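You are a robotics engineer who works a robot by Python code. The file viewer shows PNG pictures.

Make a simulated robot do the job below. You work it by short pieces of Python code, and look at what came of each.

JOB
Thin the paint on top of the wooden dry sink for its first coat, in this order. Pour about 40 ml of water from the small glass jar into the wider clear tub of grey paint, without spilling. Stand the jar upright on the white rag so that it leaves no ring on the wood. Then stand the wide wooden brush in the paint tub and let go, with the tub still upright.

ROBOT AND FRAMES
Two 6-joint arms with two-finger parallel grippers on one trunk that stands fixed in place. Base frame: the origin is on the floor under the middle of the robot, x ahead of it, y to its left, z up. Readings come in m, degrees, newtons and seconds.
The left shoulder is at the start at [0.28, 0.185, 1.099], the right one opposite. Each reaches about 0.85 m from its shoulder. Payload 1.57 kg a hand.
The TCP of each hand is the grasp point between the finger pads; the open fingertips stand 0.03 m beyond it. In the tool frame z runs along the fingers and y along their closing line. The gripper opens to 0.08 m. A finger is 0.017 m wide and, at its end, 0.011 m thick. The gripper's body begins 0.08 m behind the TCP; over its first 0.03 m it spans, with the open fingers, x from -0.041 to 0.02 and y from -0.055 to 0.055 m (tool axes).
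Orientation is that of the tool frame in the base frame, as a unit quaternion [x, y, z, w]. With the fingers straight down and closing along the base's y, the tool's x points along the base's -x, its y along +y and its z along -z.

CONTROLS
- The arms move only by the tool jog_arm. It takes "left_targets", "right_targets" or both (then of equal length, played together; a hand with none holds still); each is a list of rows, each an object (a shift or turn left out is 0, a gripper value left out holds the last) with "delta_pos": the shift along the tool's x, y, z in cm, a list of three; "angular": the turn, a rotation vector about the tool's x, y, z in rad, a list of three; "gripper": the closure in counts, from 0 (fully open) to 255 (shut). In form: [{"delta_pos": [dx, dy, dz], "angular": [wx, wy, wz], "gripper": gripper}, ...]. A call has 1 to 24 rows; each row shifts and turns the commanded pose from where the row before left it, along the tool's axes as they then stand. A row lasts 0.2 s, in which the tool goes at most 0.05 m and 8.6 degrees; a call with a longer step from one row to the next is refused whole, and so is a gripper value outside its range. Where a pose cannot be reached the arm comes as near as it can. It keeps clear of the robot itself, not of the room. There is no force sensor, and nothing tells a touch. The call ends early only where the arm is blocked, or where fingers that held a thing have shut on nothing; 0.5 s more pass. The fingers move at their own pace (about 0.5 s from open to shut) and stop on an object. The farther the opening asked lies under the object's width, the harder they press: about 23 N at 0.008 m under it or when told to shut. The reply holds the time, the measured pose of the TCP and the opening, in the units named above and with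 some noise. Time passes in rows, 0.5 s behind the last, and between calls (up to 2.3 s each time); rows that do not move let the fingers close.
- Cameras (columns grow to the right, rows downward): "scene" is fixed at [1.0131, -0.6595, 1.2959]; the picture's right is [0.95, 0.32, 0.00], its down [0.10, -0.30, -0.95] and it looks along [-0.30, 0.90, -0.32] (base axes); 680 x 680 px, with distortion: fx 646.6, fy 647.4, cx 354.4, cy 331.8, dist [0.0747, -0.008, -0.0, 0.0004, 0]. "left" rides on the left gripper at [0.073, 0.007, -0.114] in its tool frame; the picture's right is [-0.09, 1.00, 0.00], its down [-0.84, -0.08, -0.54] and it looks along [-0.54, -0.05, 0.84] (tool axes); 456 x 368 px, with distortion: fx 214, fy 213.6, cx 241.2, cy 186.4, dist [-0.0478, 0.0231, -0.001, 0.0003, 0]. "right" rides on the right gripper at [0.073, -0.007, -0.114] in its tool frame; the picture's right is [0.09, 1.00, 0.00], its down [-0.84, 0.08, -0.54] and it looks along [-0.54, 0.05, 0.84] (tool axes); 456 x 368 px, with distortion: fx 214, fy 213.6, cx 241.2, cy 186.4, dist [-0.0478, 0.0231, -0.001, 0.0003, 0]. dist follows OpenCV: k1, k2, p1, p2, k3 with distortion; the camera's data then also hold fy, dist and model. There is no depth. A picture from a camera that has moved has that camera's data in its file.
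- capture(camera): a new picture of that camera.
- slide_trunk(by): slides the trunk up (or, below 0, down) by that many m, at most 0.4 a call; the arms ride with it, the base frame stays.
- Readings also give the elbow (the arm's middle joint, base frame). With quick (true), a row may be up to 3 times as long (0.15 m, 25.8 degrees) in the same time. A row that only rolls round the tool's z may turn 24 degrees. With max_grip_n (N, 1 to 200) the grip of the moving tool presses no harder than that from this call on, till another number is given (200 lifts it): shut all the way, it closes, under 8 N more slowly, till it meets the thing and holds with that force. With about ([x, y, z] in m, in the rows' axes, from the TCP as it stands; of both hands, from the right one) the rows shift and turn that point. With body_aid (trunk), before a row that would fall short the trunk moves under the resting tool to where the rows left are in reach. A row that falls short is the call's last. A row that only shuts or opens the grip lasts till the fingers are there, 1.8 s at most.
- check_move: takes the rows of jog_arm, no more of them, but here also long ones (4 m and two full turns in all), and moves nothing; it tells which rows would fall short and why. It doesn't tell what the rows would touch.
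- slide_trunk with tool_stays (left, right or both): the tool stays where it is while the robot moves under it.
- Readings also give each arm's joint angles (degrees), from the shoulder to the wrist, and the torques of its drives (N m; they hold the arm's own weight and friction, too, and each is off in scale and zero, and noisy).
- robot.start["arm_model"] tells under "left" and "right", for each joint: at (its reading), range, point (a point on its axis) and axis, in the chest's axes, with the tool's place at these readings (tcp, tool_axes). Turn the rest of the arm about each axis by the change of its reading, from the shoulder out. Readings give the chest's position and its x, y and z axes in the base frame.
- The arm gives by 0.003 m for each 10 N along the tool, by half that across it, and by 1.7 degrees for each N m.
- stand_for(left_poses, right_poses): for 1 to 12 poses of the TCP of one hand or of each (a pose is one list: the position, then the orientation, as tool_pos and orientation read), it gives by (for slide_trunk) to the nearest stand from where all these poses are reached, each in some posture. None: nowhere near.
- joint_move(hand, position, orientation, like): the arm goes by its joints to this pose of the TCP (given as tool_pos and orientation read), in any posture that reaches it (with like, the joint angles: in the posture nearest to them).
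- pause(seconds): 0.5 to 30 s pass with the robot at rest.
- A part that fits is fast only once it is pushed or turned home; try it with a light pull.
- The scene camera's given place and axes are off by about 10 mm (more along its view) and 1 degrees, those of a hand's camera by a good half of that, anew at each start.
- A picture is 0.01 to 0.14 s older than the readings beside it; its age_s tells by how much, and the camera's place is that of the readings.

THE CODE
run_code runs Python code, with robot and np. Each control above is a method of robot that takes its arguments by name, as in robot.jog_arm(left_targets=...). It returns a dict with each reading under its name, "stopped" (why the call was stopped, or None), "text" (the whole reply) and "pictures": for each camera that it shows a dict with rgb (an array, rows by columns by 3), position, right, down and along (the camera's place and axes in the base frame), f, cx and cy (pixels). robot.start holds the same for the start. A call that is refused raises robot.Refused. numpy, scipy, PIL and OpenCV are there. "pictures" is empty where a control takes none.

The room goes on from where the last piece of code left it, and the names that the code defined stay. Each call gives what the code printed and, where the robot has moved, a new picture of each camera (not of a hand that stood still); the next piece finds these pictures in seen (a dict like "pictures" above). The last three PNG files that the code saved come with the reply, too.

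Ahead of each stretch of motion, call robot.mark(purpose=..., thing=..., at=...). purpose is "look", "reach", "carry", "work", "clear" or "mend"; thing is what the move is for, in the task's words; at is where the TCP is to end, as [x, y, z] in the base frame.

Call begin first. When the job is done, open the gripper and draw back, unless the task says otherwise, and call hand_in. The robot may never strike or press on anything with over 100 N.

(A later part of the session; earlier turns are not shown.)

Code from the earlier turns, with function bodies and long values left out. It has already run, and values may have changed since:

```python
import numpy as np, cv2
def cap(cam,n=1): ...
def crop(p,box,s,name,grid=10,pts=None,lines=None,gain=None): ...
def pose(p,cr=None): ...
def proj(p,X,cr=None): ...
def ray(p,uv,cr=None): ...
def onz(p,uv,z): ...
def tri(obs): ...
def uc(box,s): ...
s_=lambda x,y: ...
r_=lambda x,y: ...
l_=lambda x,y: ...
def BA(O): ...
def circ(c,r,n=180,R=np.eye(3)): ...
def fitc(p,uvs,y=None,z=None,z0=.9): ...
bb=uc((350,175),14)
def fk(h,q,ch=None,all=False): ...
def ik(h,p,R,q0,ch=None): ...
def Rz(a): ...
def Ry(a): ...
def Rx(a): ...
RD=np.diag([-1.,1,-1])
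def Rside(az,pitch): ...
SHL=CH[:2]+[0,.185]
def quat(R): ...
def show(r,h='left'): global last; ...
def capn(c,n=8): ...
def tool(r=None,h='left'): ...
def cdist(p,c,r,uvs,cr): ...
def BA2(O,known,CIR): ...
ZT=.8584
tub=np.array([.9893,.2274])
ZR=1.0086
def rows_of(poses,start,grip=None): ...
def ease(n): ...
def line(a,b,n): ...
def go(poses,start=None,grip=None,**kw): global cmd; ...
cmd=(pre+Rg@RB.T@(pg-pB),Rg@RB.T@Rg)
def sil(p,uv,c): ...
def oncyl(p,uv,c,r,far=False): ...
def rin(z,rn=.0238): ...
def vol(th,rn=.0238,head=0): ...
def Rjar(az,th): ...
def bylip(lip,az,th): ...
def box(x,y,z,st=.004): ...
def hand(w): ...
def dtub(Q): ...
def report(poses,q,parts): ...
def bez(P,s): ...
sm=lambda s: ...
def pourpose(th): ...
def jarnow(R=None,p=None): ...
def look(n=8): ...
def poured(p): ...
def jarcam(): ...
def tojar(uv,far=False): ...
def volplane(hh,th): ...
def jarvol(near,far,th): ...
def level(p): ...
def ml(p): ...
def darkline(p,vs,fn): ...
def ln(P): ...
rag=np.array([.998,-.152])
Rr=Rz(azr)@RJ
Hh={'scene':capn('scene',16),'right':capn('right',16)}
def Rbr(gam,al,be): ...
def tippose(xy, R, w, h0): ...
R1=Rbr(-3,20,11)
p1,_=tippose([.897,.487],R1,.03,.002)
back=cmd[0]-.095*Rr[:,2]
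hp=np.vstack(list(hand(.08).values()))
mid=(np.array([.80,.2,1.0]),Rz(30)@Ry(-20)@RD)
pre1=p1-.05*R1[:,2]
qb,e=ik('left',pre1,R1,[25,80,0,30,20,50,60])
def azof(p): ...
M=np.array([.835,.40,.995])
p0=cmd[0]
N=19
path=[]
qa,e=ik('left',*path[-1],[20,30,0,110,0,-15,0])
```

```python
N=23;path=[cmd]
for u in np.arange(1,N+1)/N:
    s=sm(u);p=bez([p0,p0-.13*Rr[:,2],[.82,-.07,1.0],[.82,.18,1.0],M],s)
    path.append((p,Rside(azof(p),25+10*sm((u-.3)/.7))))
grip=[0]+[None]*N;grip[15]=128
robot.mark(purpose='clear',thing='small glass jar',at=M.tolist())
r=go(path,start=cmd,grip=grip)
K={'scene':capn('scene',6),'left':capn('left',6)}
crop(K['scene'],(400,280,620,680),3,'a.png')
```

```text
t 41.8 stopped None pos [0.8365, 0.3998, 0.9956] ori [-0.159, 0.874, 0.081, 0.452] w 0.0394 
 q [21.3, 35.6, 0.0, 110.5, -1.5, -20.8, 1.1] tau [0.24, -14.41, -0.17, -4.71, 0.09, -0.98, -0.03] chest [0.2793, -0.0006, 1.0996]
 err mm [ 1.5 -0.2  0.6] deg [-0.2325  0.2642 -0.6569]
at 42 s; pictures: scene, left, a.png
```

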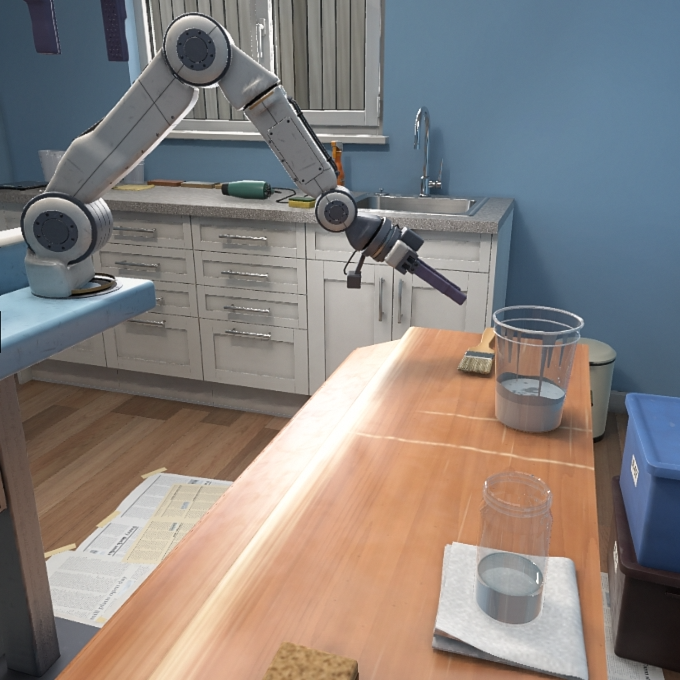

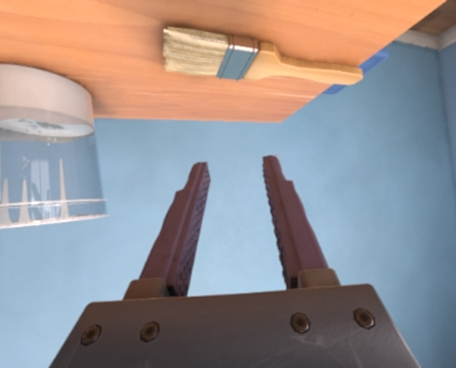

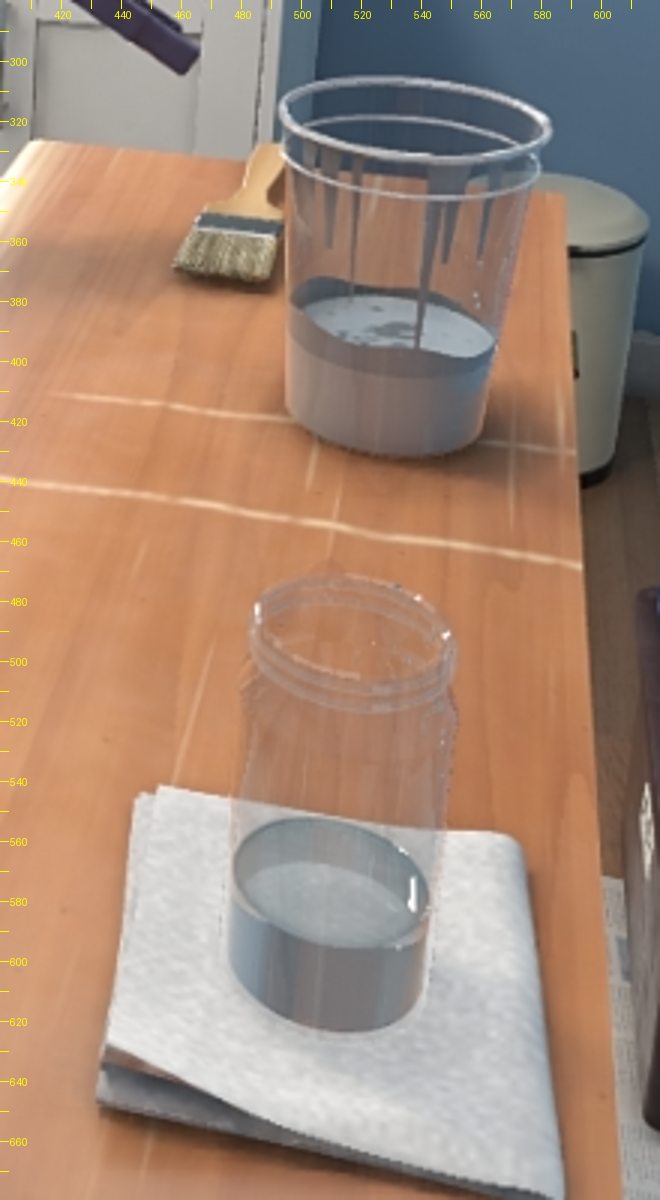

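```python
K['left']=capn('left',12)
crop(K['left'],(150,10,400,135),6,'a.png',grid=5,gain=1.5)
print(pose(K['left'])[0], K['left']['position']-tool()[1]@[.073,.007,-.114])
```

```text
[0.7035 0.3605 0.9989] [0.8361 0.3983 0.9954]
at 42 s; pictures: a.png
```

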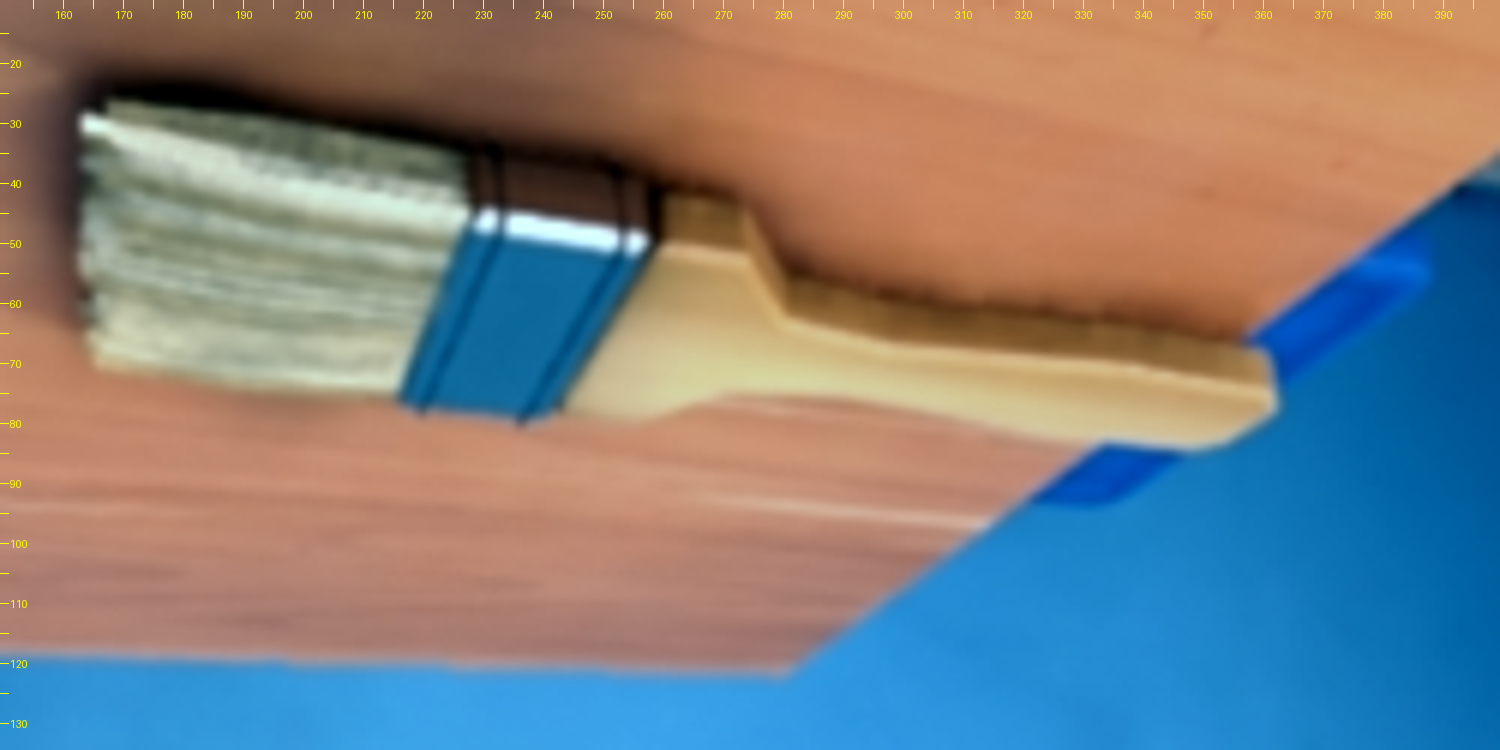

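```python
kl=lambda x,y:(K['left'],uc((150,10),6)(x,y));hs=lambda x,y:(Hh['scene'],uc((445,315),14)(x,y));hr=lambda x,y:(Hh['right'],bb(x,y))
def trr(n,o):
    x=tri(o);print(n,x,[np.round(proj(p,x)[0]-uv,1) for p,uv in o])
trr('C1',[kl(790,678),s_(1046,164),r_(1224,704)])
trr('fer near low',[kl(470,228),hs(285,575),hr(455,268)])
trr('fer far low',[kl(398,400),hs(655,612),hr(378,418)])
trr('fer near hi',[kl(650,255),hs(318,502),hr(556,283)])
trr('fer far hi',[kl(555,415),hs(692,545),hr(478,424)])
trr('br near',[kl(82,122),hs(170,748),hr(250,220)])
trr('br far',[kl(95,365),hs(625,810),hr(172,398)])
print('edge',[onz(*kl(*q),ZT) for q in[(790,678),(1030,500),(1245,335),(1480,168),(10,655)]])
for z in(.869,.872):
  print(z)
  for q in[(785,318),(890,345),(1000,357),(1130,370),(1260,392),(1278,410),(1220,447),(1100,442),(1000,425),(850,397),(730,396)]: print('  ',onz(*kl(*q),z))
def onx(p,uv,x):
    t,d=ray(p,uv);return t+d*(x-t[0])/d[0]
for a,b in[((1000,357),(995,305)),((700,250),(700,192)),((560,238),(560,155))]:
    x=onz(*kl(*a),.871)[0];print('thick',.871-onx(*kl(*b),x)[2])
```

```text
C1 [1.0744 0.5774 0.8587] [array([-0.6, -0.3]), array([ 0.3, -0.2]), array([ 0.4, -0.1])]
fer near low [0.8717 0.413  0.8707] [array([-1.8,  0.3]), array([0.9, 0. ]), array([ 0.6, -0.5])]
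fer far low [0.9167 0.4125 0.8717] [array([-0.6,  1.3]), array([0.8, 0.1]), array([ 0.2, -0.6])]
fer near hi [0.8721 0.4404 0.8709] [array([-2.6,  0.5]), array([ 1.2, -0.1]), array([ 0.8, -0.8])]
fer far hi [0.9179 0.4417 0.8701] [array([-1.2,  0.4]), array([ 0.8, -0. ]), array([ 0.4, -0.5])]
br near [0.8665 0.3604 0.8668] [array([-2.6, -0.6]), array([0.8, 0.4]), array([ 0.8, -0.2])]
br far [0.92   0.3615 0.8668] [array([-1.1, -0.1]), array([ 0.9, -0.3]), array([ 0.3, -0.4])]
edge [array([1.0765, 0.58  , 0.8584]), array([0.9515, 0.5778, 0.8584]), array([0.8845, 0.5751, 0.8584]), array([0.8397, 0.5766, 0.8584]), array([1.0762, 0.3367, 0.8584])]
0.869
   [0.8836 0.4724 0.869 ]
   [0.8868 0.4949 0.869 ]
   [0.886  0.5174 0.869 ]
   [0.8845 0.5455 0.869 ]
   [0.8855 0.5784 0.869 ]
   [0.8901 0.5882 0.869 ]
   [0.9046 0.588  0.869 ]
   [0.9079 0.5592 0.869 ]
   [0.9062 0.5329 0.869 ]
   [0.903  0.4966 0.869 ]
   [0.907  0.4736 0.869 ]
0.872
   [0.8795 0.4698 0.872 ]
   [0.8826 0.4918 0.872 ]
   [0.8818 0.5138 0.872 ]
   [0.8804 0.5412 0.872 ]
   [0.8813 0.5734 0.872 ]
   [0.8858 0.5829 0.872 ]
   [0.9    0.5828 0.872 ]
   [0.9032 0.5546 0.872 ]
   [0.9016 0.5289 0.872 ]
   [0.8984 0.4935 0.872 ]
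   [0.9023 0.471  0.872 ]
thick 0.009724532561779298
thick 0.009392507950601203
thick 0.01309496596136217
at 42 s; pictures: none, as the robot has not moved
```

```python
R1=Rbr(0,19,10);p1,_=tippose([.894,.487],R1,.028,.002);pre1=p1-.042*R1[:,2]
qb,e=ik('left',pre1,R1,[25,80,0,30,20,50,60]);print(qb,e,ik('left',p1,R1,qb))
qa=np.array(last['left_joint angles']);hp4=np.vstack(list(hand(.04).values()))
zmin=min((fk('left',qa+(qb-qa)*s)[0]+hp4@fk('left',qa+(qb-qa)*s)[1].T)[:,2].min()-ZT for s in np.linspace(0,1,15));print(zmin);assert zmin>.03
robot.mark(purpose='reach',thing='wide wooden brush',at=pre1.tolist())
r=robot.joint_move(hand='left',position=pre1.tolist(),orientation=quat(R1),like=qb.tolist());show(r);cmd=(pre1,R1)
def brushpts(tip,az,z=.870):
    o=[(0,.027),(.053,.024),(.097,.023),(.111,.0115),(.133,.008),(.157,.0095),(.187,.0118),(.216,.0105),(.227,.005)]
    P=np.array([(s,w) for s,w in o]+[(s,-w) for s,w in o[::-1]]+[o[0]]);d=Rz(az)[:2,:2]
    return np.c_[np.array(tip)+P@d.T,np.full(len(P),z)]
def lookb(tip,az,box=(400,230,540,400)):
    Lk={'scene':capn('scene',6),'left':capn('left',6)};W=brushpts(tip,az);p,R=tool();w=last['left_width']
    F=p+np.array([[sx*.0085,sy*w/2,.03] for sx in(-1,1) for sy in(-1,1)])@R.T
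    crop(Lk['left'],(100,0,380,300),4,'a.png',lines=[proj(Lk['left'],W[(W-pose(Lk['left'])[0])@pose(Lk['left'])[1][:,2]>.04])],pts=proj(Lk['left'],F))
    crop(Lk['scene'],box,7,'b.png',pts=proj(Lk['scene'],F));return Lk
L1=lookb([.894,.36],90)
```

```text
[ 19.9873  65.7999   0.      42.4503 -17.3216  57.057   79.2795] 0.00012994417404923138 (array([ 20.9675,  73.3152,   0.    ,  34.3633, -16.9411,  57.3287,  78.019 ]), np.float64(7.077065166366731e-05))
0.03857574993374557
t 45.0 stopped None pos [0.8823, 0.4631, 0.9352] ori [0.705, -0.685, -0.056, -0.176] w 0.0394 
 q [20.0, 65.6, 0.0, 42.8, -17.2, 57.0, 79.2] tau [-0.02, -19.75, -0.05, -6.12, -0.26, -0.33, 0.03] chest [0.2793, -0.0007, 1.0996]
at 45 s; pictures: scene, left, a.png, b.png
```

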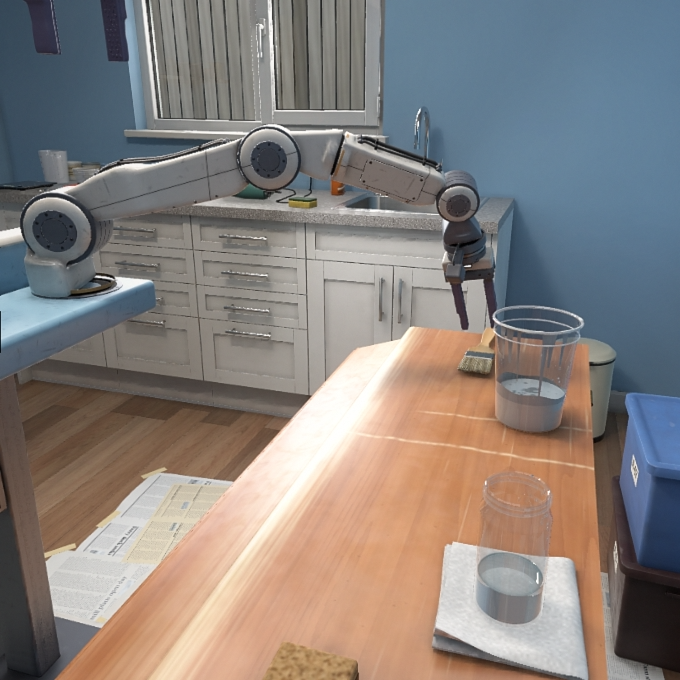

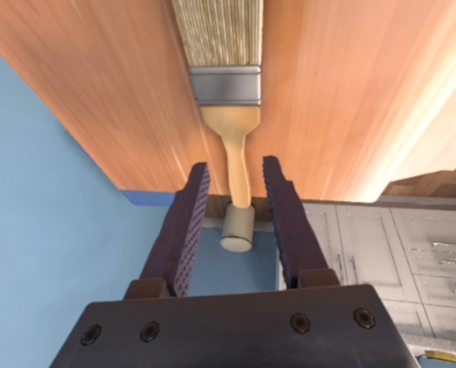

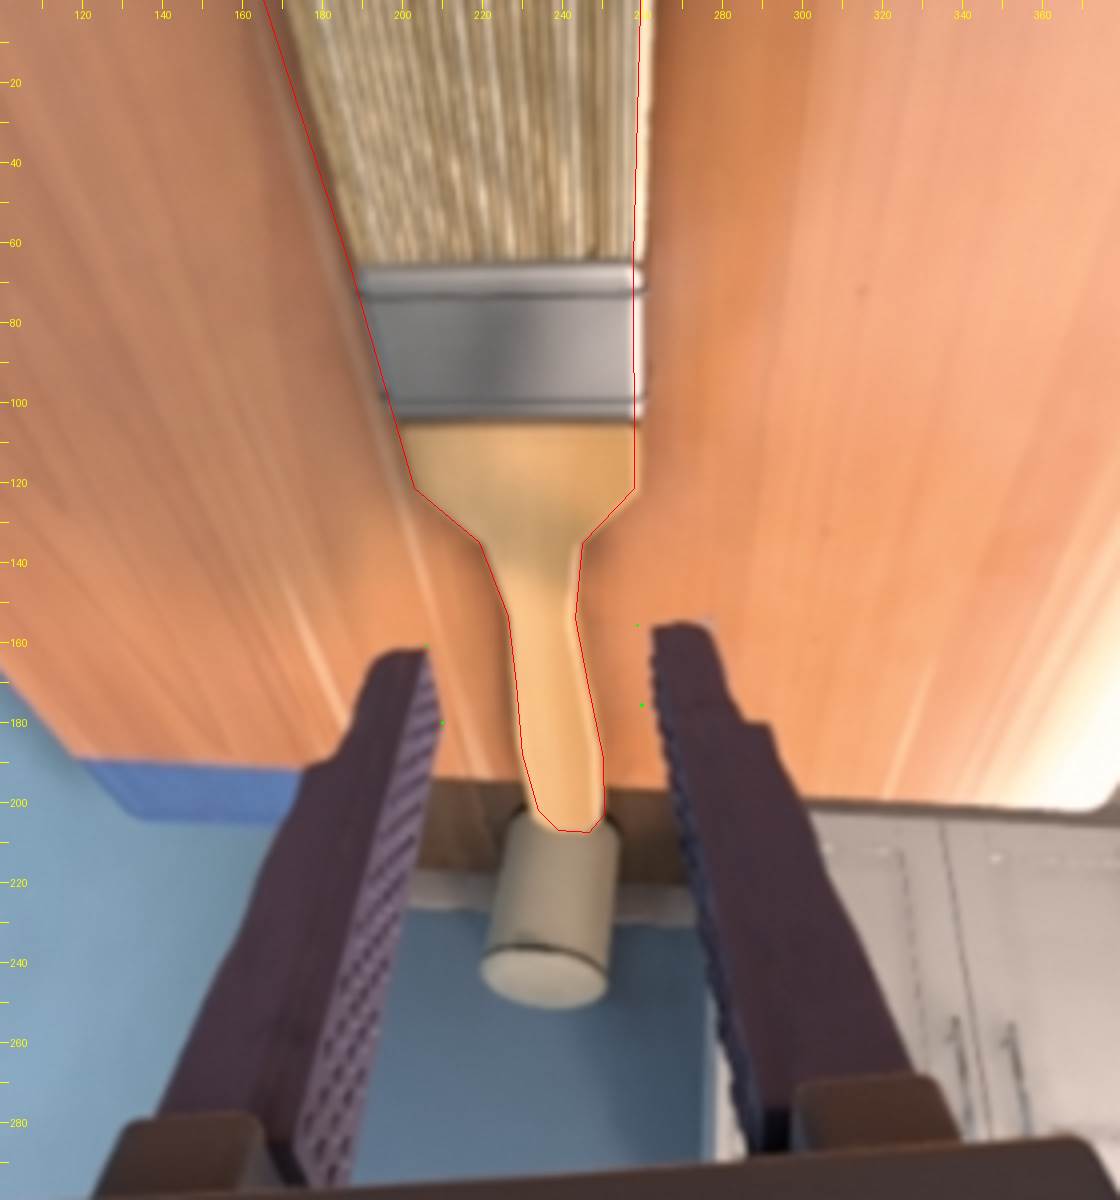

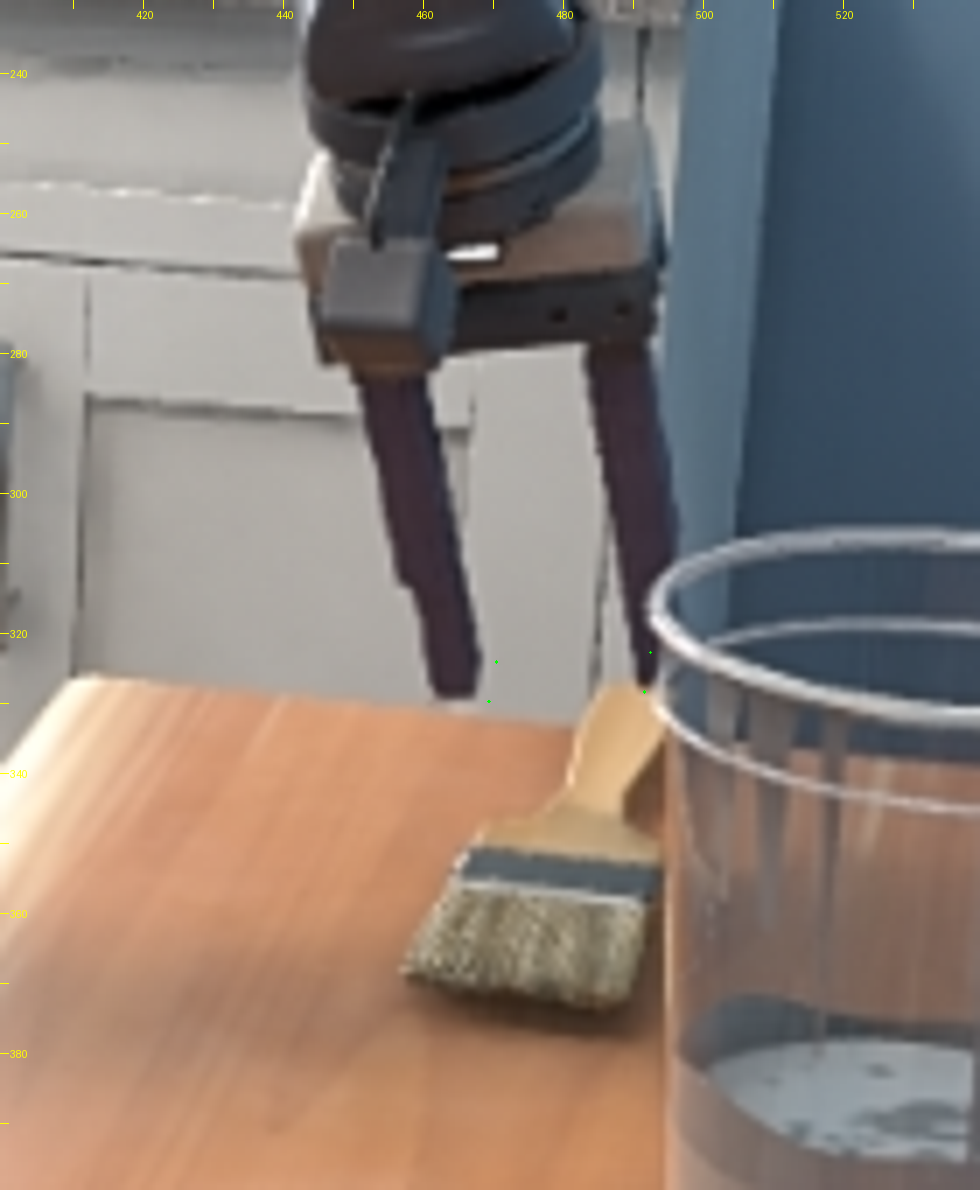

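```python
p1,_=tippose([.8935,.492],R1,.027,.001);print(ik('left',p1,R1,qb))
robot.mark(purpose='reach',thing='wide wooden brush',at=p1.tolist())
r=go(line(cmd,(p1,R1),6),start=cmd,grip=[168]+[None]*5)
L2=lookb([.894,.36],90)
```

```text
(array([ 21.4458,  74.2236,   0.    ,  32.6468, -16.6584,  57.9702,  77.2251]), np.float64(9.436264673521348e-05))
t 46.6 stopped None pos [0.8899, 0.4811, 0.894] ori [0.705, -0.685, -0.056, -0.176] w 0.0275 
 q [21.4, 74.5, 0.0, 32.2, -16.5, 58.4, 77.0] tau [0.3, -20.75, -0.04, -6.35, -0.26, -0.34, 0.01] chest [0.2793, -0.0006, 1.0996]
 err mm [ 1.2432 -1.2965  0.033 ] deg [-0.0477  0.1321 -0.0107]
at 47 s; pictures: scene, left, a.png, b.png
```

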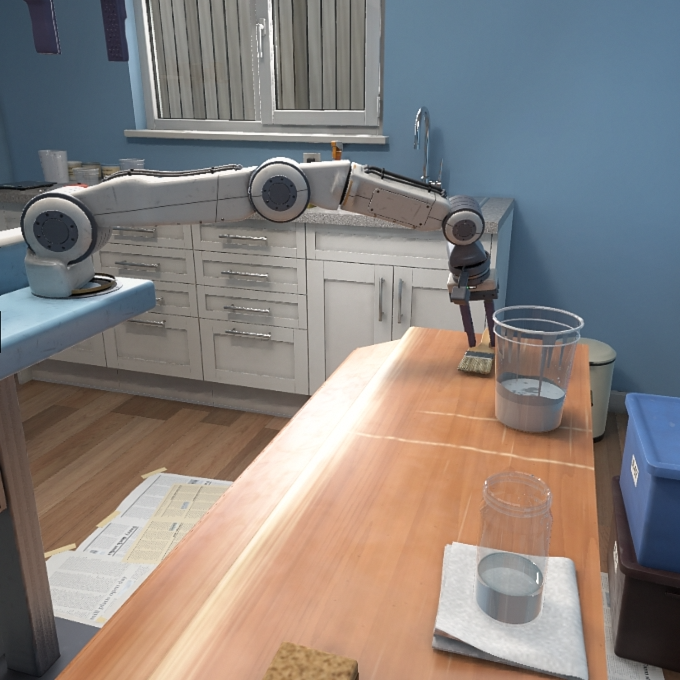

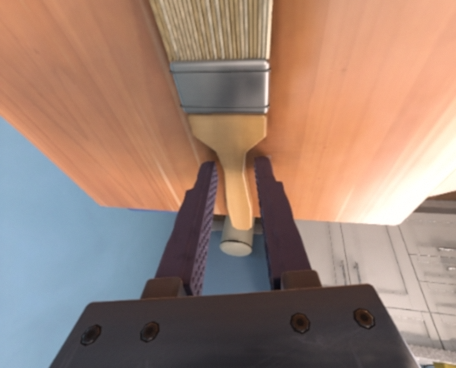

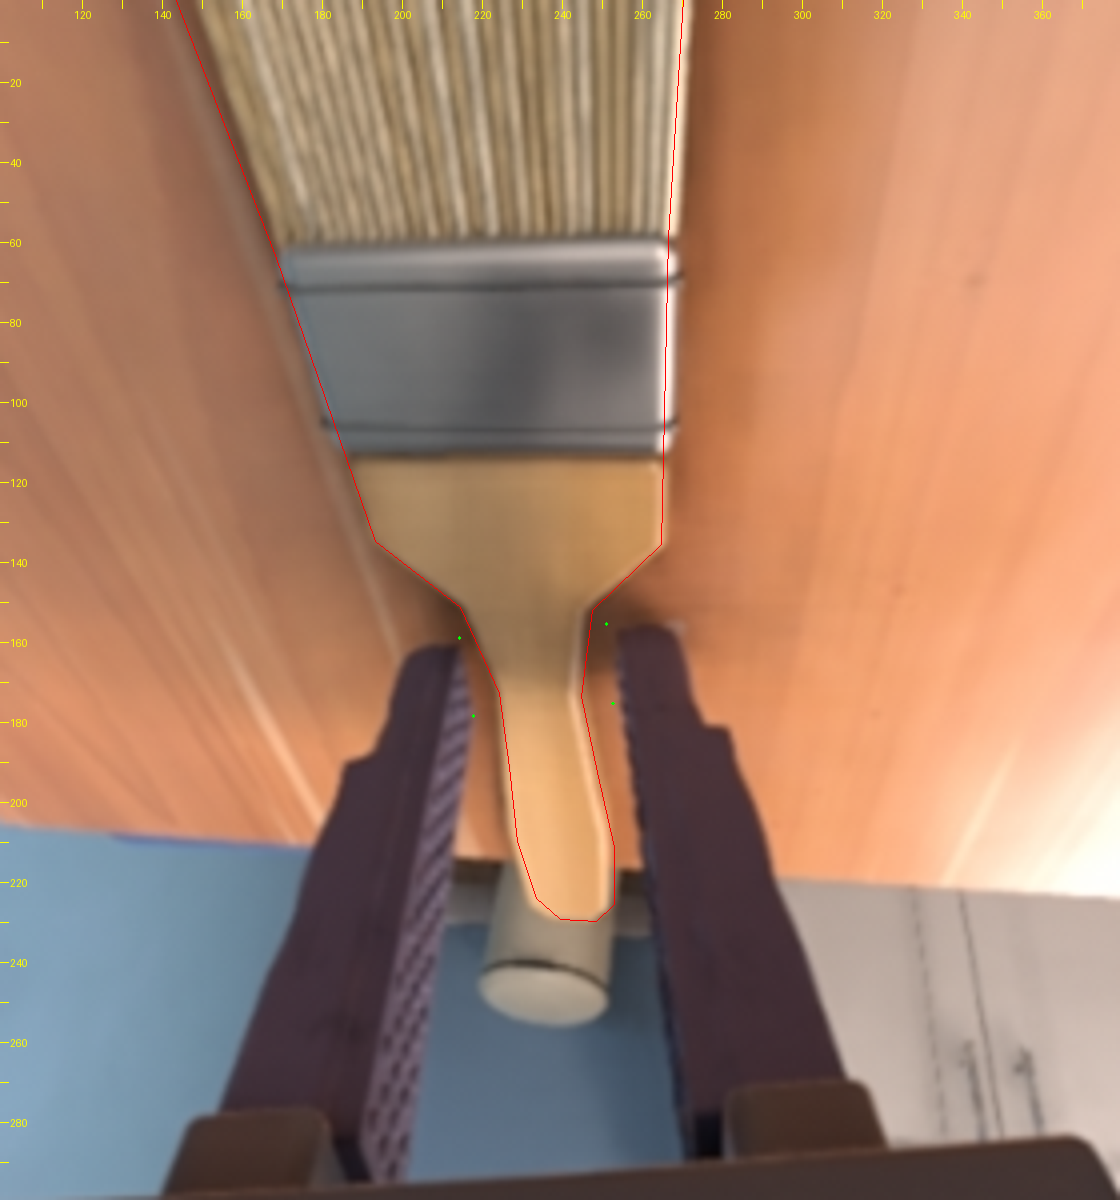

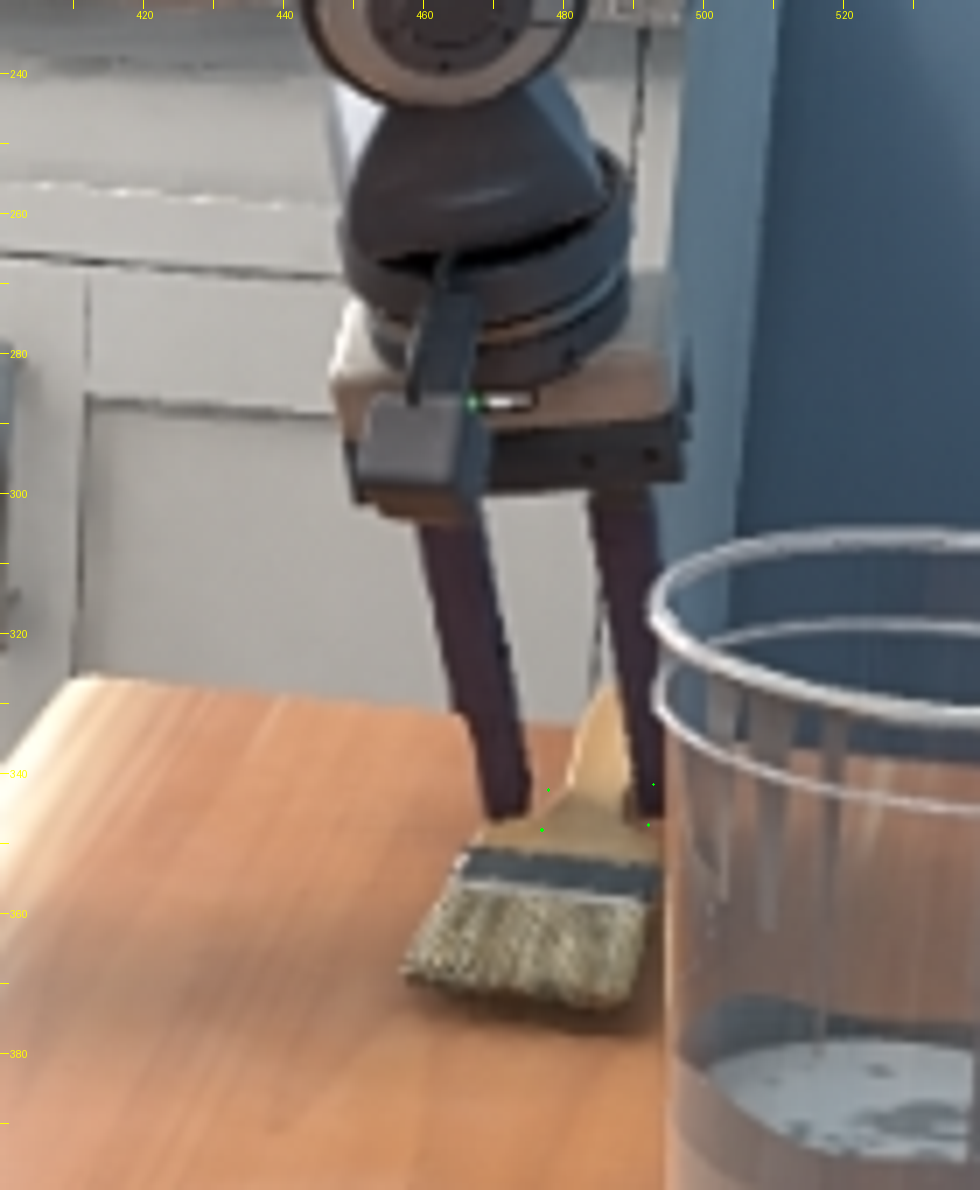

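```python
path=[]
for s in ease(11):
    R=Rbr(35*s,19*(1-s**1.3),10*(1-s));xy=bez([[.8935,.492],[.85,.492],[.812,.463]],s)
    path.append((tippose(xy,R,.027,.001+.001*s)[0],R))
report(path,last['left_joint angles'],hand(.027))
ck=robot.check_move(left_targets=rows_of(path,cmd))['text'];print(ck);assert ck.startswith('every')
robot.mark(purpose='work',thing='draw the handle of the wide wooden brush into reach',at=path[-1][0].tolist())
r=go(path,start=cmd)
L3=lookb(np.array([.812,.463])-.132*Rz(135)[:2,0],135,box=(370,250,510,400))
```

```text
[0.887 0.482 0.894] [ 21.  74.   0.  33. -17.  58.  78.] 0.0 {'fing': (178, 0), 'body': (131, 93), 'cam': (96, 92)}
[0.883 0.482 0.894] [ 22.  74.   0.  32. -17.  60.  79.] 0.0 {'fing': (180, 0), 'body': (133, 94), 'cam': (95, 94)}
[0.876 0.482 0.894] [ 22.  75.   0.  31. -16.  63.  81.] 0.0 {'fing': (184, 1), 'body': (138, 96), 'cam': (96, 97)}
[0.867 0.482 0.893] [ 22.  75.   0.  29. -15.  66.  84.] 0.0 {'fing': (190, 1), 'body': (145, 99), 'cam': (98, 102)}
[0.856 0.48  0.893] [ 23.  75.   0.  29. -13.  69.  86.] 0.0 {'fing': (197, 1), 'body': (154, 102), 'cam': (102, 107)}
[0.845 0.478 0.893] [ 24.  75.   0.  30. -10.  71.  89.] 0.0 {'fing': (205, 1), 'body': (165, 105), 'cam': (108, 113)}
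[0.835 0.474 0.892] [25. 73.  0. 33. -7. 71. 92.] 0.0 {'fing': (212, 1), 'body': (176, 107), 'cam': (116, 119)}
[0.825 0.47  0.891] [26. 71.  0. 37. -4. 71. 94.] 0.0 {'fing': (219, 2), 'body': (185, 109), 'cam': (124, 125)}
[0.818 0.467 0.891] [27. 69.  0. 41. -2. 69. 96.] 0.0 {'fing': (223, 2), 'body': (192, 111), 'cam': (130, 129)}
[0.814 0.464 0.891] [27. 68.  0. 43. -1. 69. 97.] 0.0 {'fing': (226, 2), 'body': (196, 112), 'cam': (134, 131)}
[0.812 0.463 0.89 ] [28. 68.  0. 44. -0. 68. 97.] 0.0 {'fing': (227, 2), 'body': (197, 112), 'cam': (135, 132)}
every row is in reach
t 49.2 stopped None pos [0.8121, 0.4631, 0.8902] ori [0.887, -0.461, 0.0, 0.001] w 0.0275 
 q [27.6, 67.4, 0.0, 44.9, 0.0, 67.6, 97.3] tau [0.06, -20.37, -0.11, -5.47, 0.07, -0.12, 0.02] chest [0.2792, -0.0007, 1.0997]
 err mm [ 0.1  0.1 -0.2] deg [-0.1017  0.0529  0.0755]
at 49 s; pictures: scene, left, a.png, b.png
```

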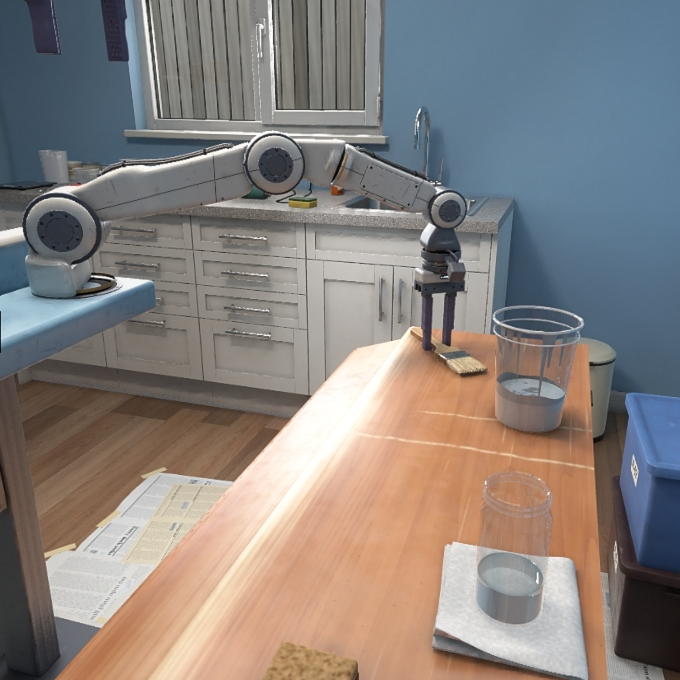

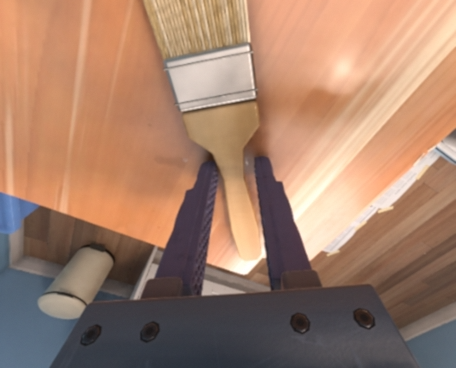

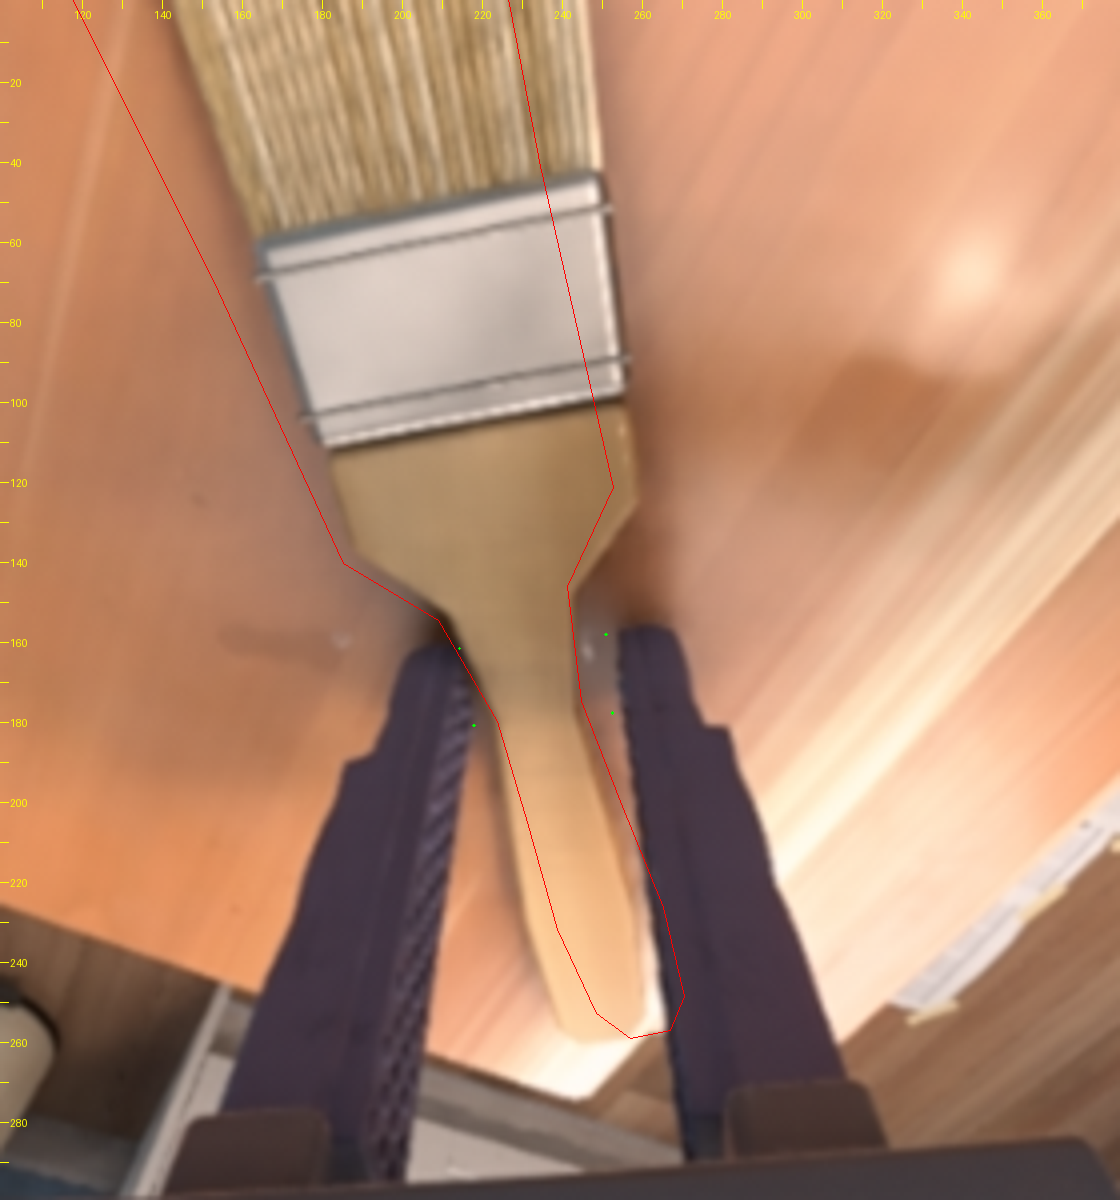

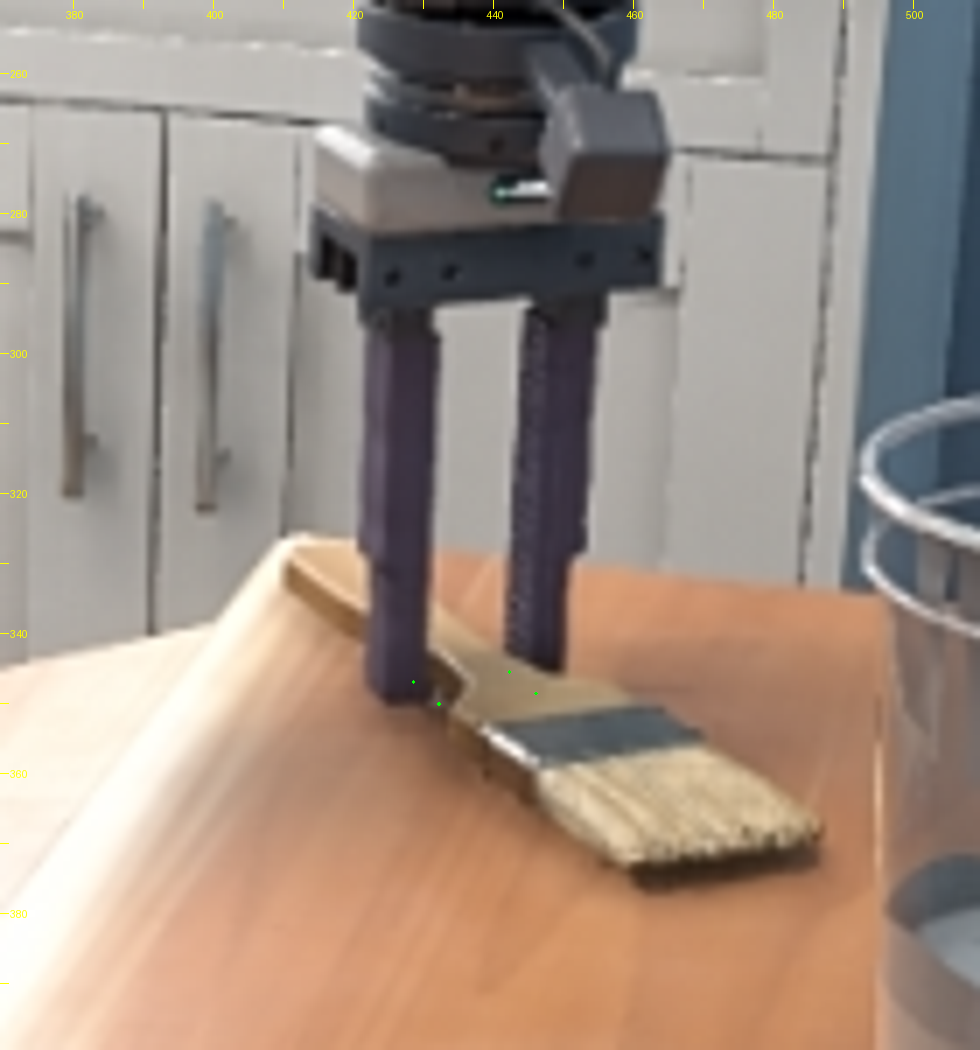

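```python
u4=uc((100,0),4)
fl=(onz(L3['left'],u4(262,238),.871)+onz(L3['left'],u4(598,170),.871))/2;fh=(onz(L3['left'],u4(323,451),.871)+onz(L3['left'],u4(627,402),.871))/2;en=onz(L3['left'],u4(603,1043),.870)
azb=np.degrees(np.arctan2(*(en-fl)[1::-1]));db=Rz(azb)[:,0];print(fl,fh,en,azb,np.linalg.norm(en-fl))
s7=uc((370,250),7);print('tip scene',onz(L3['scene'],s7(622,865),.866),onz(L3['scene'],s7(820,833),.866))
tipb=np.r_[(en-.228*db)[:2],.8655];SG=.192
R2=Rbr(azb-90,-8,0);gxy=(tipb+SG*db)[:2]-R2[:2,1]*.0007
p2,d=tippose(gxy,R2,.04,.001);print(p2,d,ik('left',p2,R2,last['left_joint angles']))
# brush frame: x from bristles to handle, z its flat upper face
Rb0=Rz(azb);tB=Rb0.T@(p2-tipb);RBt=Rb0.T@R2
ss=np.arange(0,.2281,.004);ww=np.interp(ss,[0,.053,.097,.111,.133,.157,.187,.216,.228],[.027,.0245,.023,.0115,.008,.0095,.0118,.0105,.005]);tt=np.where(ss<.083,.0075,.005)
bp=np.array([[s,a*w,b*t] for s,w,t in zip(ss,ww,tt) for a in(-1,-.5,0,.5,1) for b in(-1,1)]);bT=(bp-tB)@RBt
def inpose(az,lam,off,z):
    Rb=Rz(az)@Ry(-(90-lam));tip=np.r_[tub,z]+Rz(az)[:,0]*off
    return tip+Rb@tB,Rb@RBt
def dwall(Q):
    rr=np.hypot(*(Q[:,:2]-tub).T);z=Q[:,2];ri=np.interp(z,[ZT,ZR],[.0450,.0555])
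    return np.where(z<ZR+.002,ri-rr,np.hypot(ri-rr,z-ZR-.002)).min()
hb=hand(.023)
for az in(25,35,45):
    q=[0,50,0,60,-90,50,90]
    for lam,off,z in[(8,0,ZR+.025),(12,-.004,.93),(21,-.014,ZT+.005),(22,-.015,ZT+.005),(23,-.015,ZT+.005)]:
        p,R=inpose(az,lam,off,z);q,e=ik('left',p,R,q);print(az,lam,p,R[:,2],q.round(0),round(e,1),'wall',round(dwall(p+bT@R.T)*1000,1),{k:round(dtub(p+v@R.T)*1000) for k,v in hb.items()})
```

```text
[0.8621 0.4013 0.871 ] [0.844  0.4242 0.871 ] [0.7532 0.5384 0.87  ] 128.4490381699597 0.17507176343571434
tip scene [0.871  0.3424 0.866 ] [0.9125 0.3772 0.866 ]
[0.7741 0.5133 0.8903] 0.024024821330088156 (array([36.6402, 65.2644,  0.    , 49.7501,  8.8258, 64.9954, 88.0692]), np.float64(4.2357136228413174e-05))
25 8 [0.992  0.2279 1.2305] [ 0.8712  0.4062 -0.2756] [ -5.  38.   0.  68. -85.  29.  94.] 0.0 wall 35.2 {'fing': 203, 'body': 222, 'cam': 163}
25 12 [1.0008 0.232  1.1262] [ 0.8517  0.3971 -0.342 ] [ -4.  45.   0.  73. -99.  28. 111.] 0.0 wall 20.8 {'fing': 97, 'body': 123, 'cam': 79}
25 21 [1.0194 0.2407 1.0547] [ 0.7927  0.3696 -0.4848] [ -3.  54.   0.  63. -79.  25.  92.] 0.0 wall 6.5 {'fing': 22, 'body': 64, 'cam': 41}
25 22 [1.0215 0.2416 1.0538] [ 0.7849  0.366  -0.5   ] [ -3.  55.   0.  61. -74.  25.  87.] 0.0 wall 4.6 {'fing': 20, 'body': 64, 'cam': 40}
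25 23 [1.0245 0.243  1.0529] [ 0.7769  0.3623 -0.515 ] [ -2.  55.   0.  59. -68.  25.  81.] 0.0 wall 2.0 {'fing': 19, 'body': 65, 'cam': 38}
35 8 [0.9919 0.2283 1.2305] [ 0.7874  0.5514 -0.2756] [ -8.  43.   0.  59. -79.  42.  90.] 0.0 wall 35.2 {'fing': 203, 'body': 222, 'cam': 163}
35 12 [0.9998 0.2339 1.1262] [ 0.7698  0.539  -0.342 ] [ -7.  49.   0.  65. -87.  39. 103.] 0.0 wall 20.8 {'fing': 97, 'body': 123, 'cam': 79}
35 21 [1.0166 0.2457 1.0547] [ 0.7164  0.5017 -0.4848] [ -5.  58.   0.  55. -72.  36.  90.] 0.0 wall 6.5 {'fing': 22, 'body': 64, 'cam': 41}
35 22 [1.0185 0.247  1.0538] [ 0.7094  0.4967 -0.5   ] [ -5.  58.   0.  54. -69.  37.  87.] 0.0 wall 4.6 {'fing': 20, 'body': 64, 'cam': 40}
35 23 [1.0212 0.2489 1.0529] [ 0.7022  0.4917 -0.515 ] [ -5.  59.   0.  51. -65.  37.  83.] 0.0 wall 2.0 {'fing': 19, 'body': 65, 'cam': 38}
45 8 [0.9917 0.2288 1.2305] [ 0.6797  0.6797 -0.2756] [-11.  51.   0.  44. -74.  56.  85.] 0.0 wall 35.2 {'fing': 203, 'body': 222, 'cam': 163}
45 12 [0.9985 0.2356 1.1262] [ 0.6645  0.6645 -0.342 ] [-10.  55.   0.  53. -78.  52.  97.] 0.0 wall 20.8 {'fing': 97, 'body': 123, 'cam': 79}
45 21 [1.013  0.2501 1.0547] [ 0.6184  0.6184 -0.4848] [ -7.  63.   0.  43. -66.  49.  87.] 0.0 wall 6.5 {'fing': 22, 'body': 64, 'cam': 41}
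45 22 [1.0147 0.2518 1.0538] [ 0.6124  0.6124 -0.5   ] [ -7.  64.   0.  41. -63.  49.  85.] 0.0 wall 4.6 {'fing': 20, 'body': 64, 'cam': 40}
45 23 [1.017  0.2541 1.0529] [ 0.6061  0.6061 -0.515 ] [ -6.  65.   0.  38. -61.  50.  82.] 0.0 wall 2.0 {'fing': 19, 'body': 65, 'cam': 38}
at 49 s; pictures: none, as the robot has not moved
```

```python
path=line(cmd,(p2,R2),7)
robot.mark(purpose='reach',thing='wide wooden brush',at=p2.tolist())
r=go(path+[path[-1]],start=cmd,grip=[125]+[None]*6+[255],max_grip_n=25)
L4=lookb(tipb[:2],azb,box=(360,250,500,400))
```

```text
t 51.4 stopped None pos [0.7744, 0.5136, 0.8882] ori [0.898, -0.434, 0.063, 0.03] w 0.0214 
 q [36.6, 65.2, 0.0, 50.2, 8.8, 64.6, 88.0] tau [-0.34, -18.85, -0.12, -5.58, 0.21, 0.07, 0.01] chest [0.2793, -0.0006, 1.0997]
 err mm [ 0.3253  0.3051 -2.091 ] deg [ 0.0256 -0.0385 -0.0344]
at 51 s; pictures: scene, left, a.png, b.png
```

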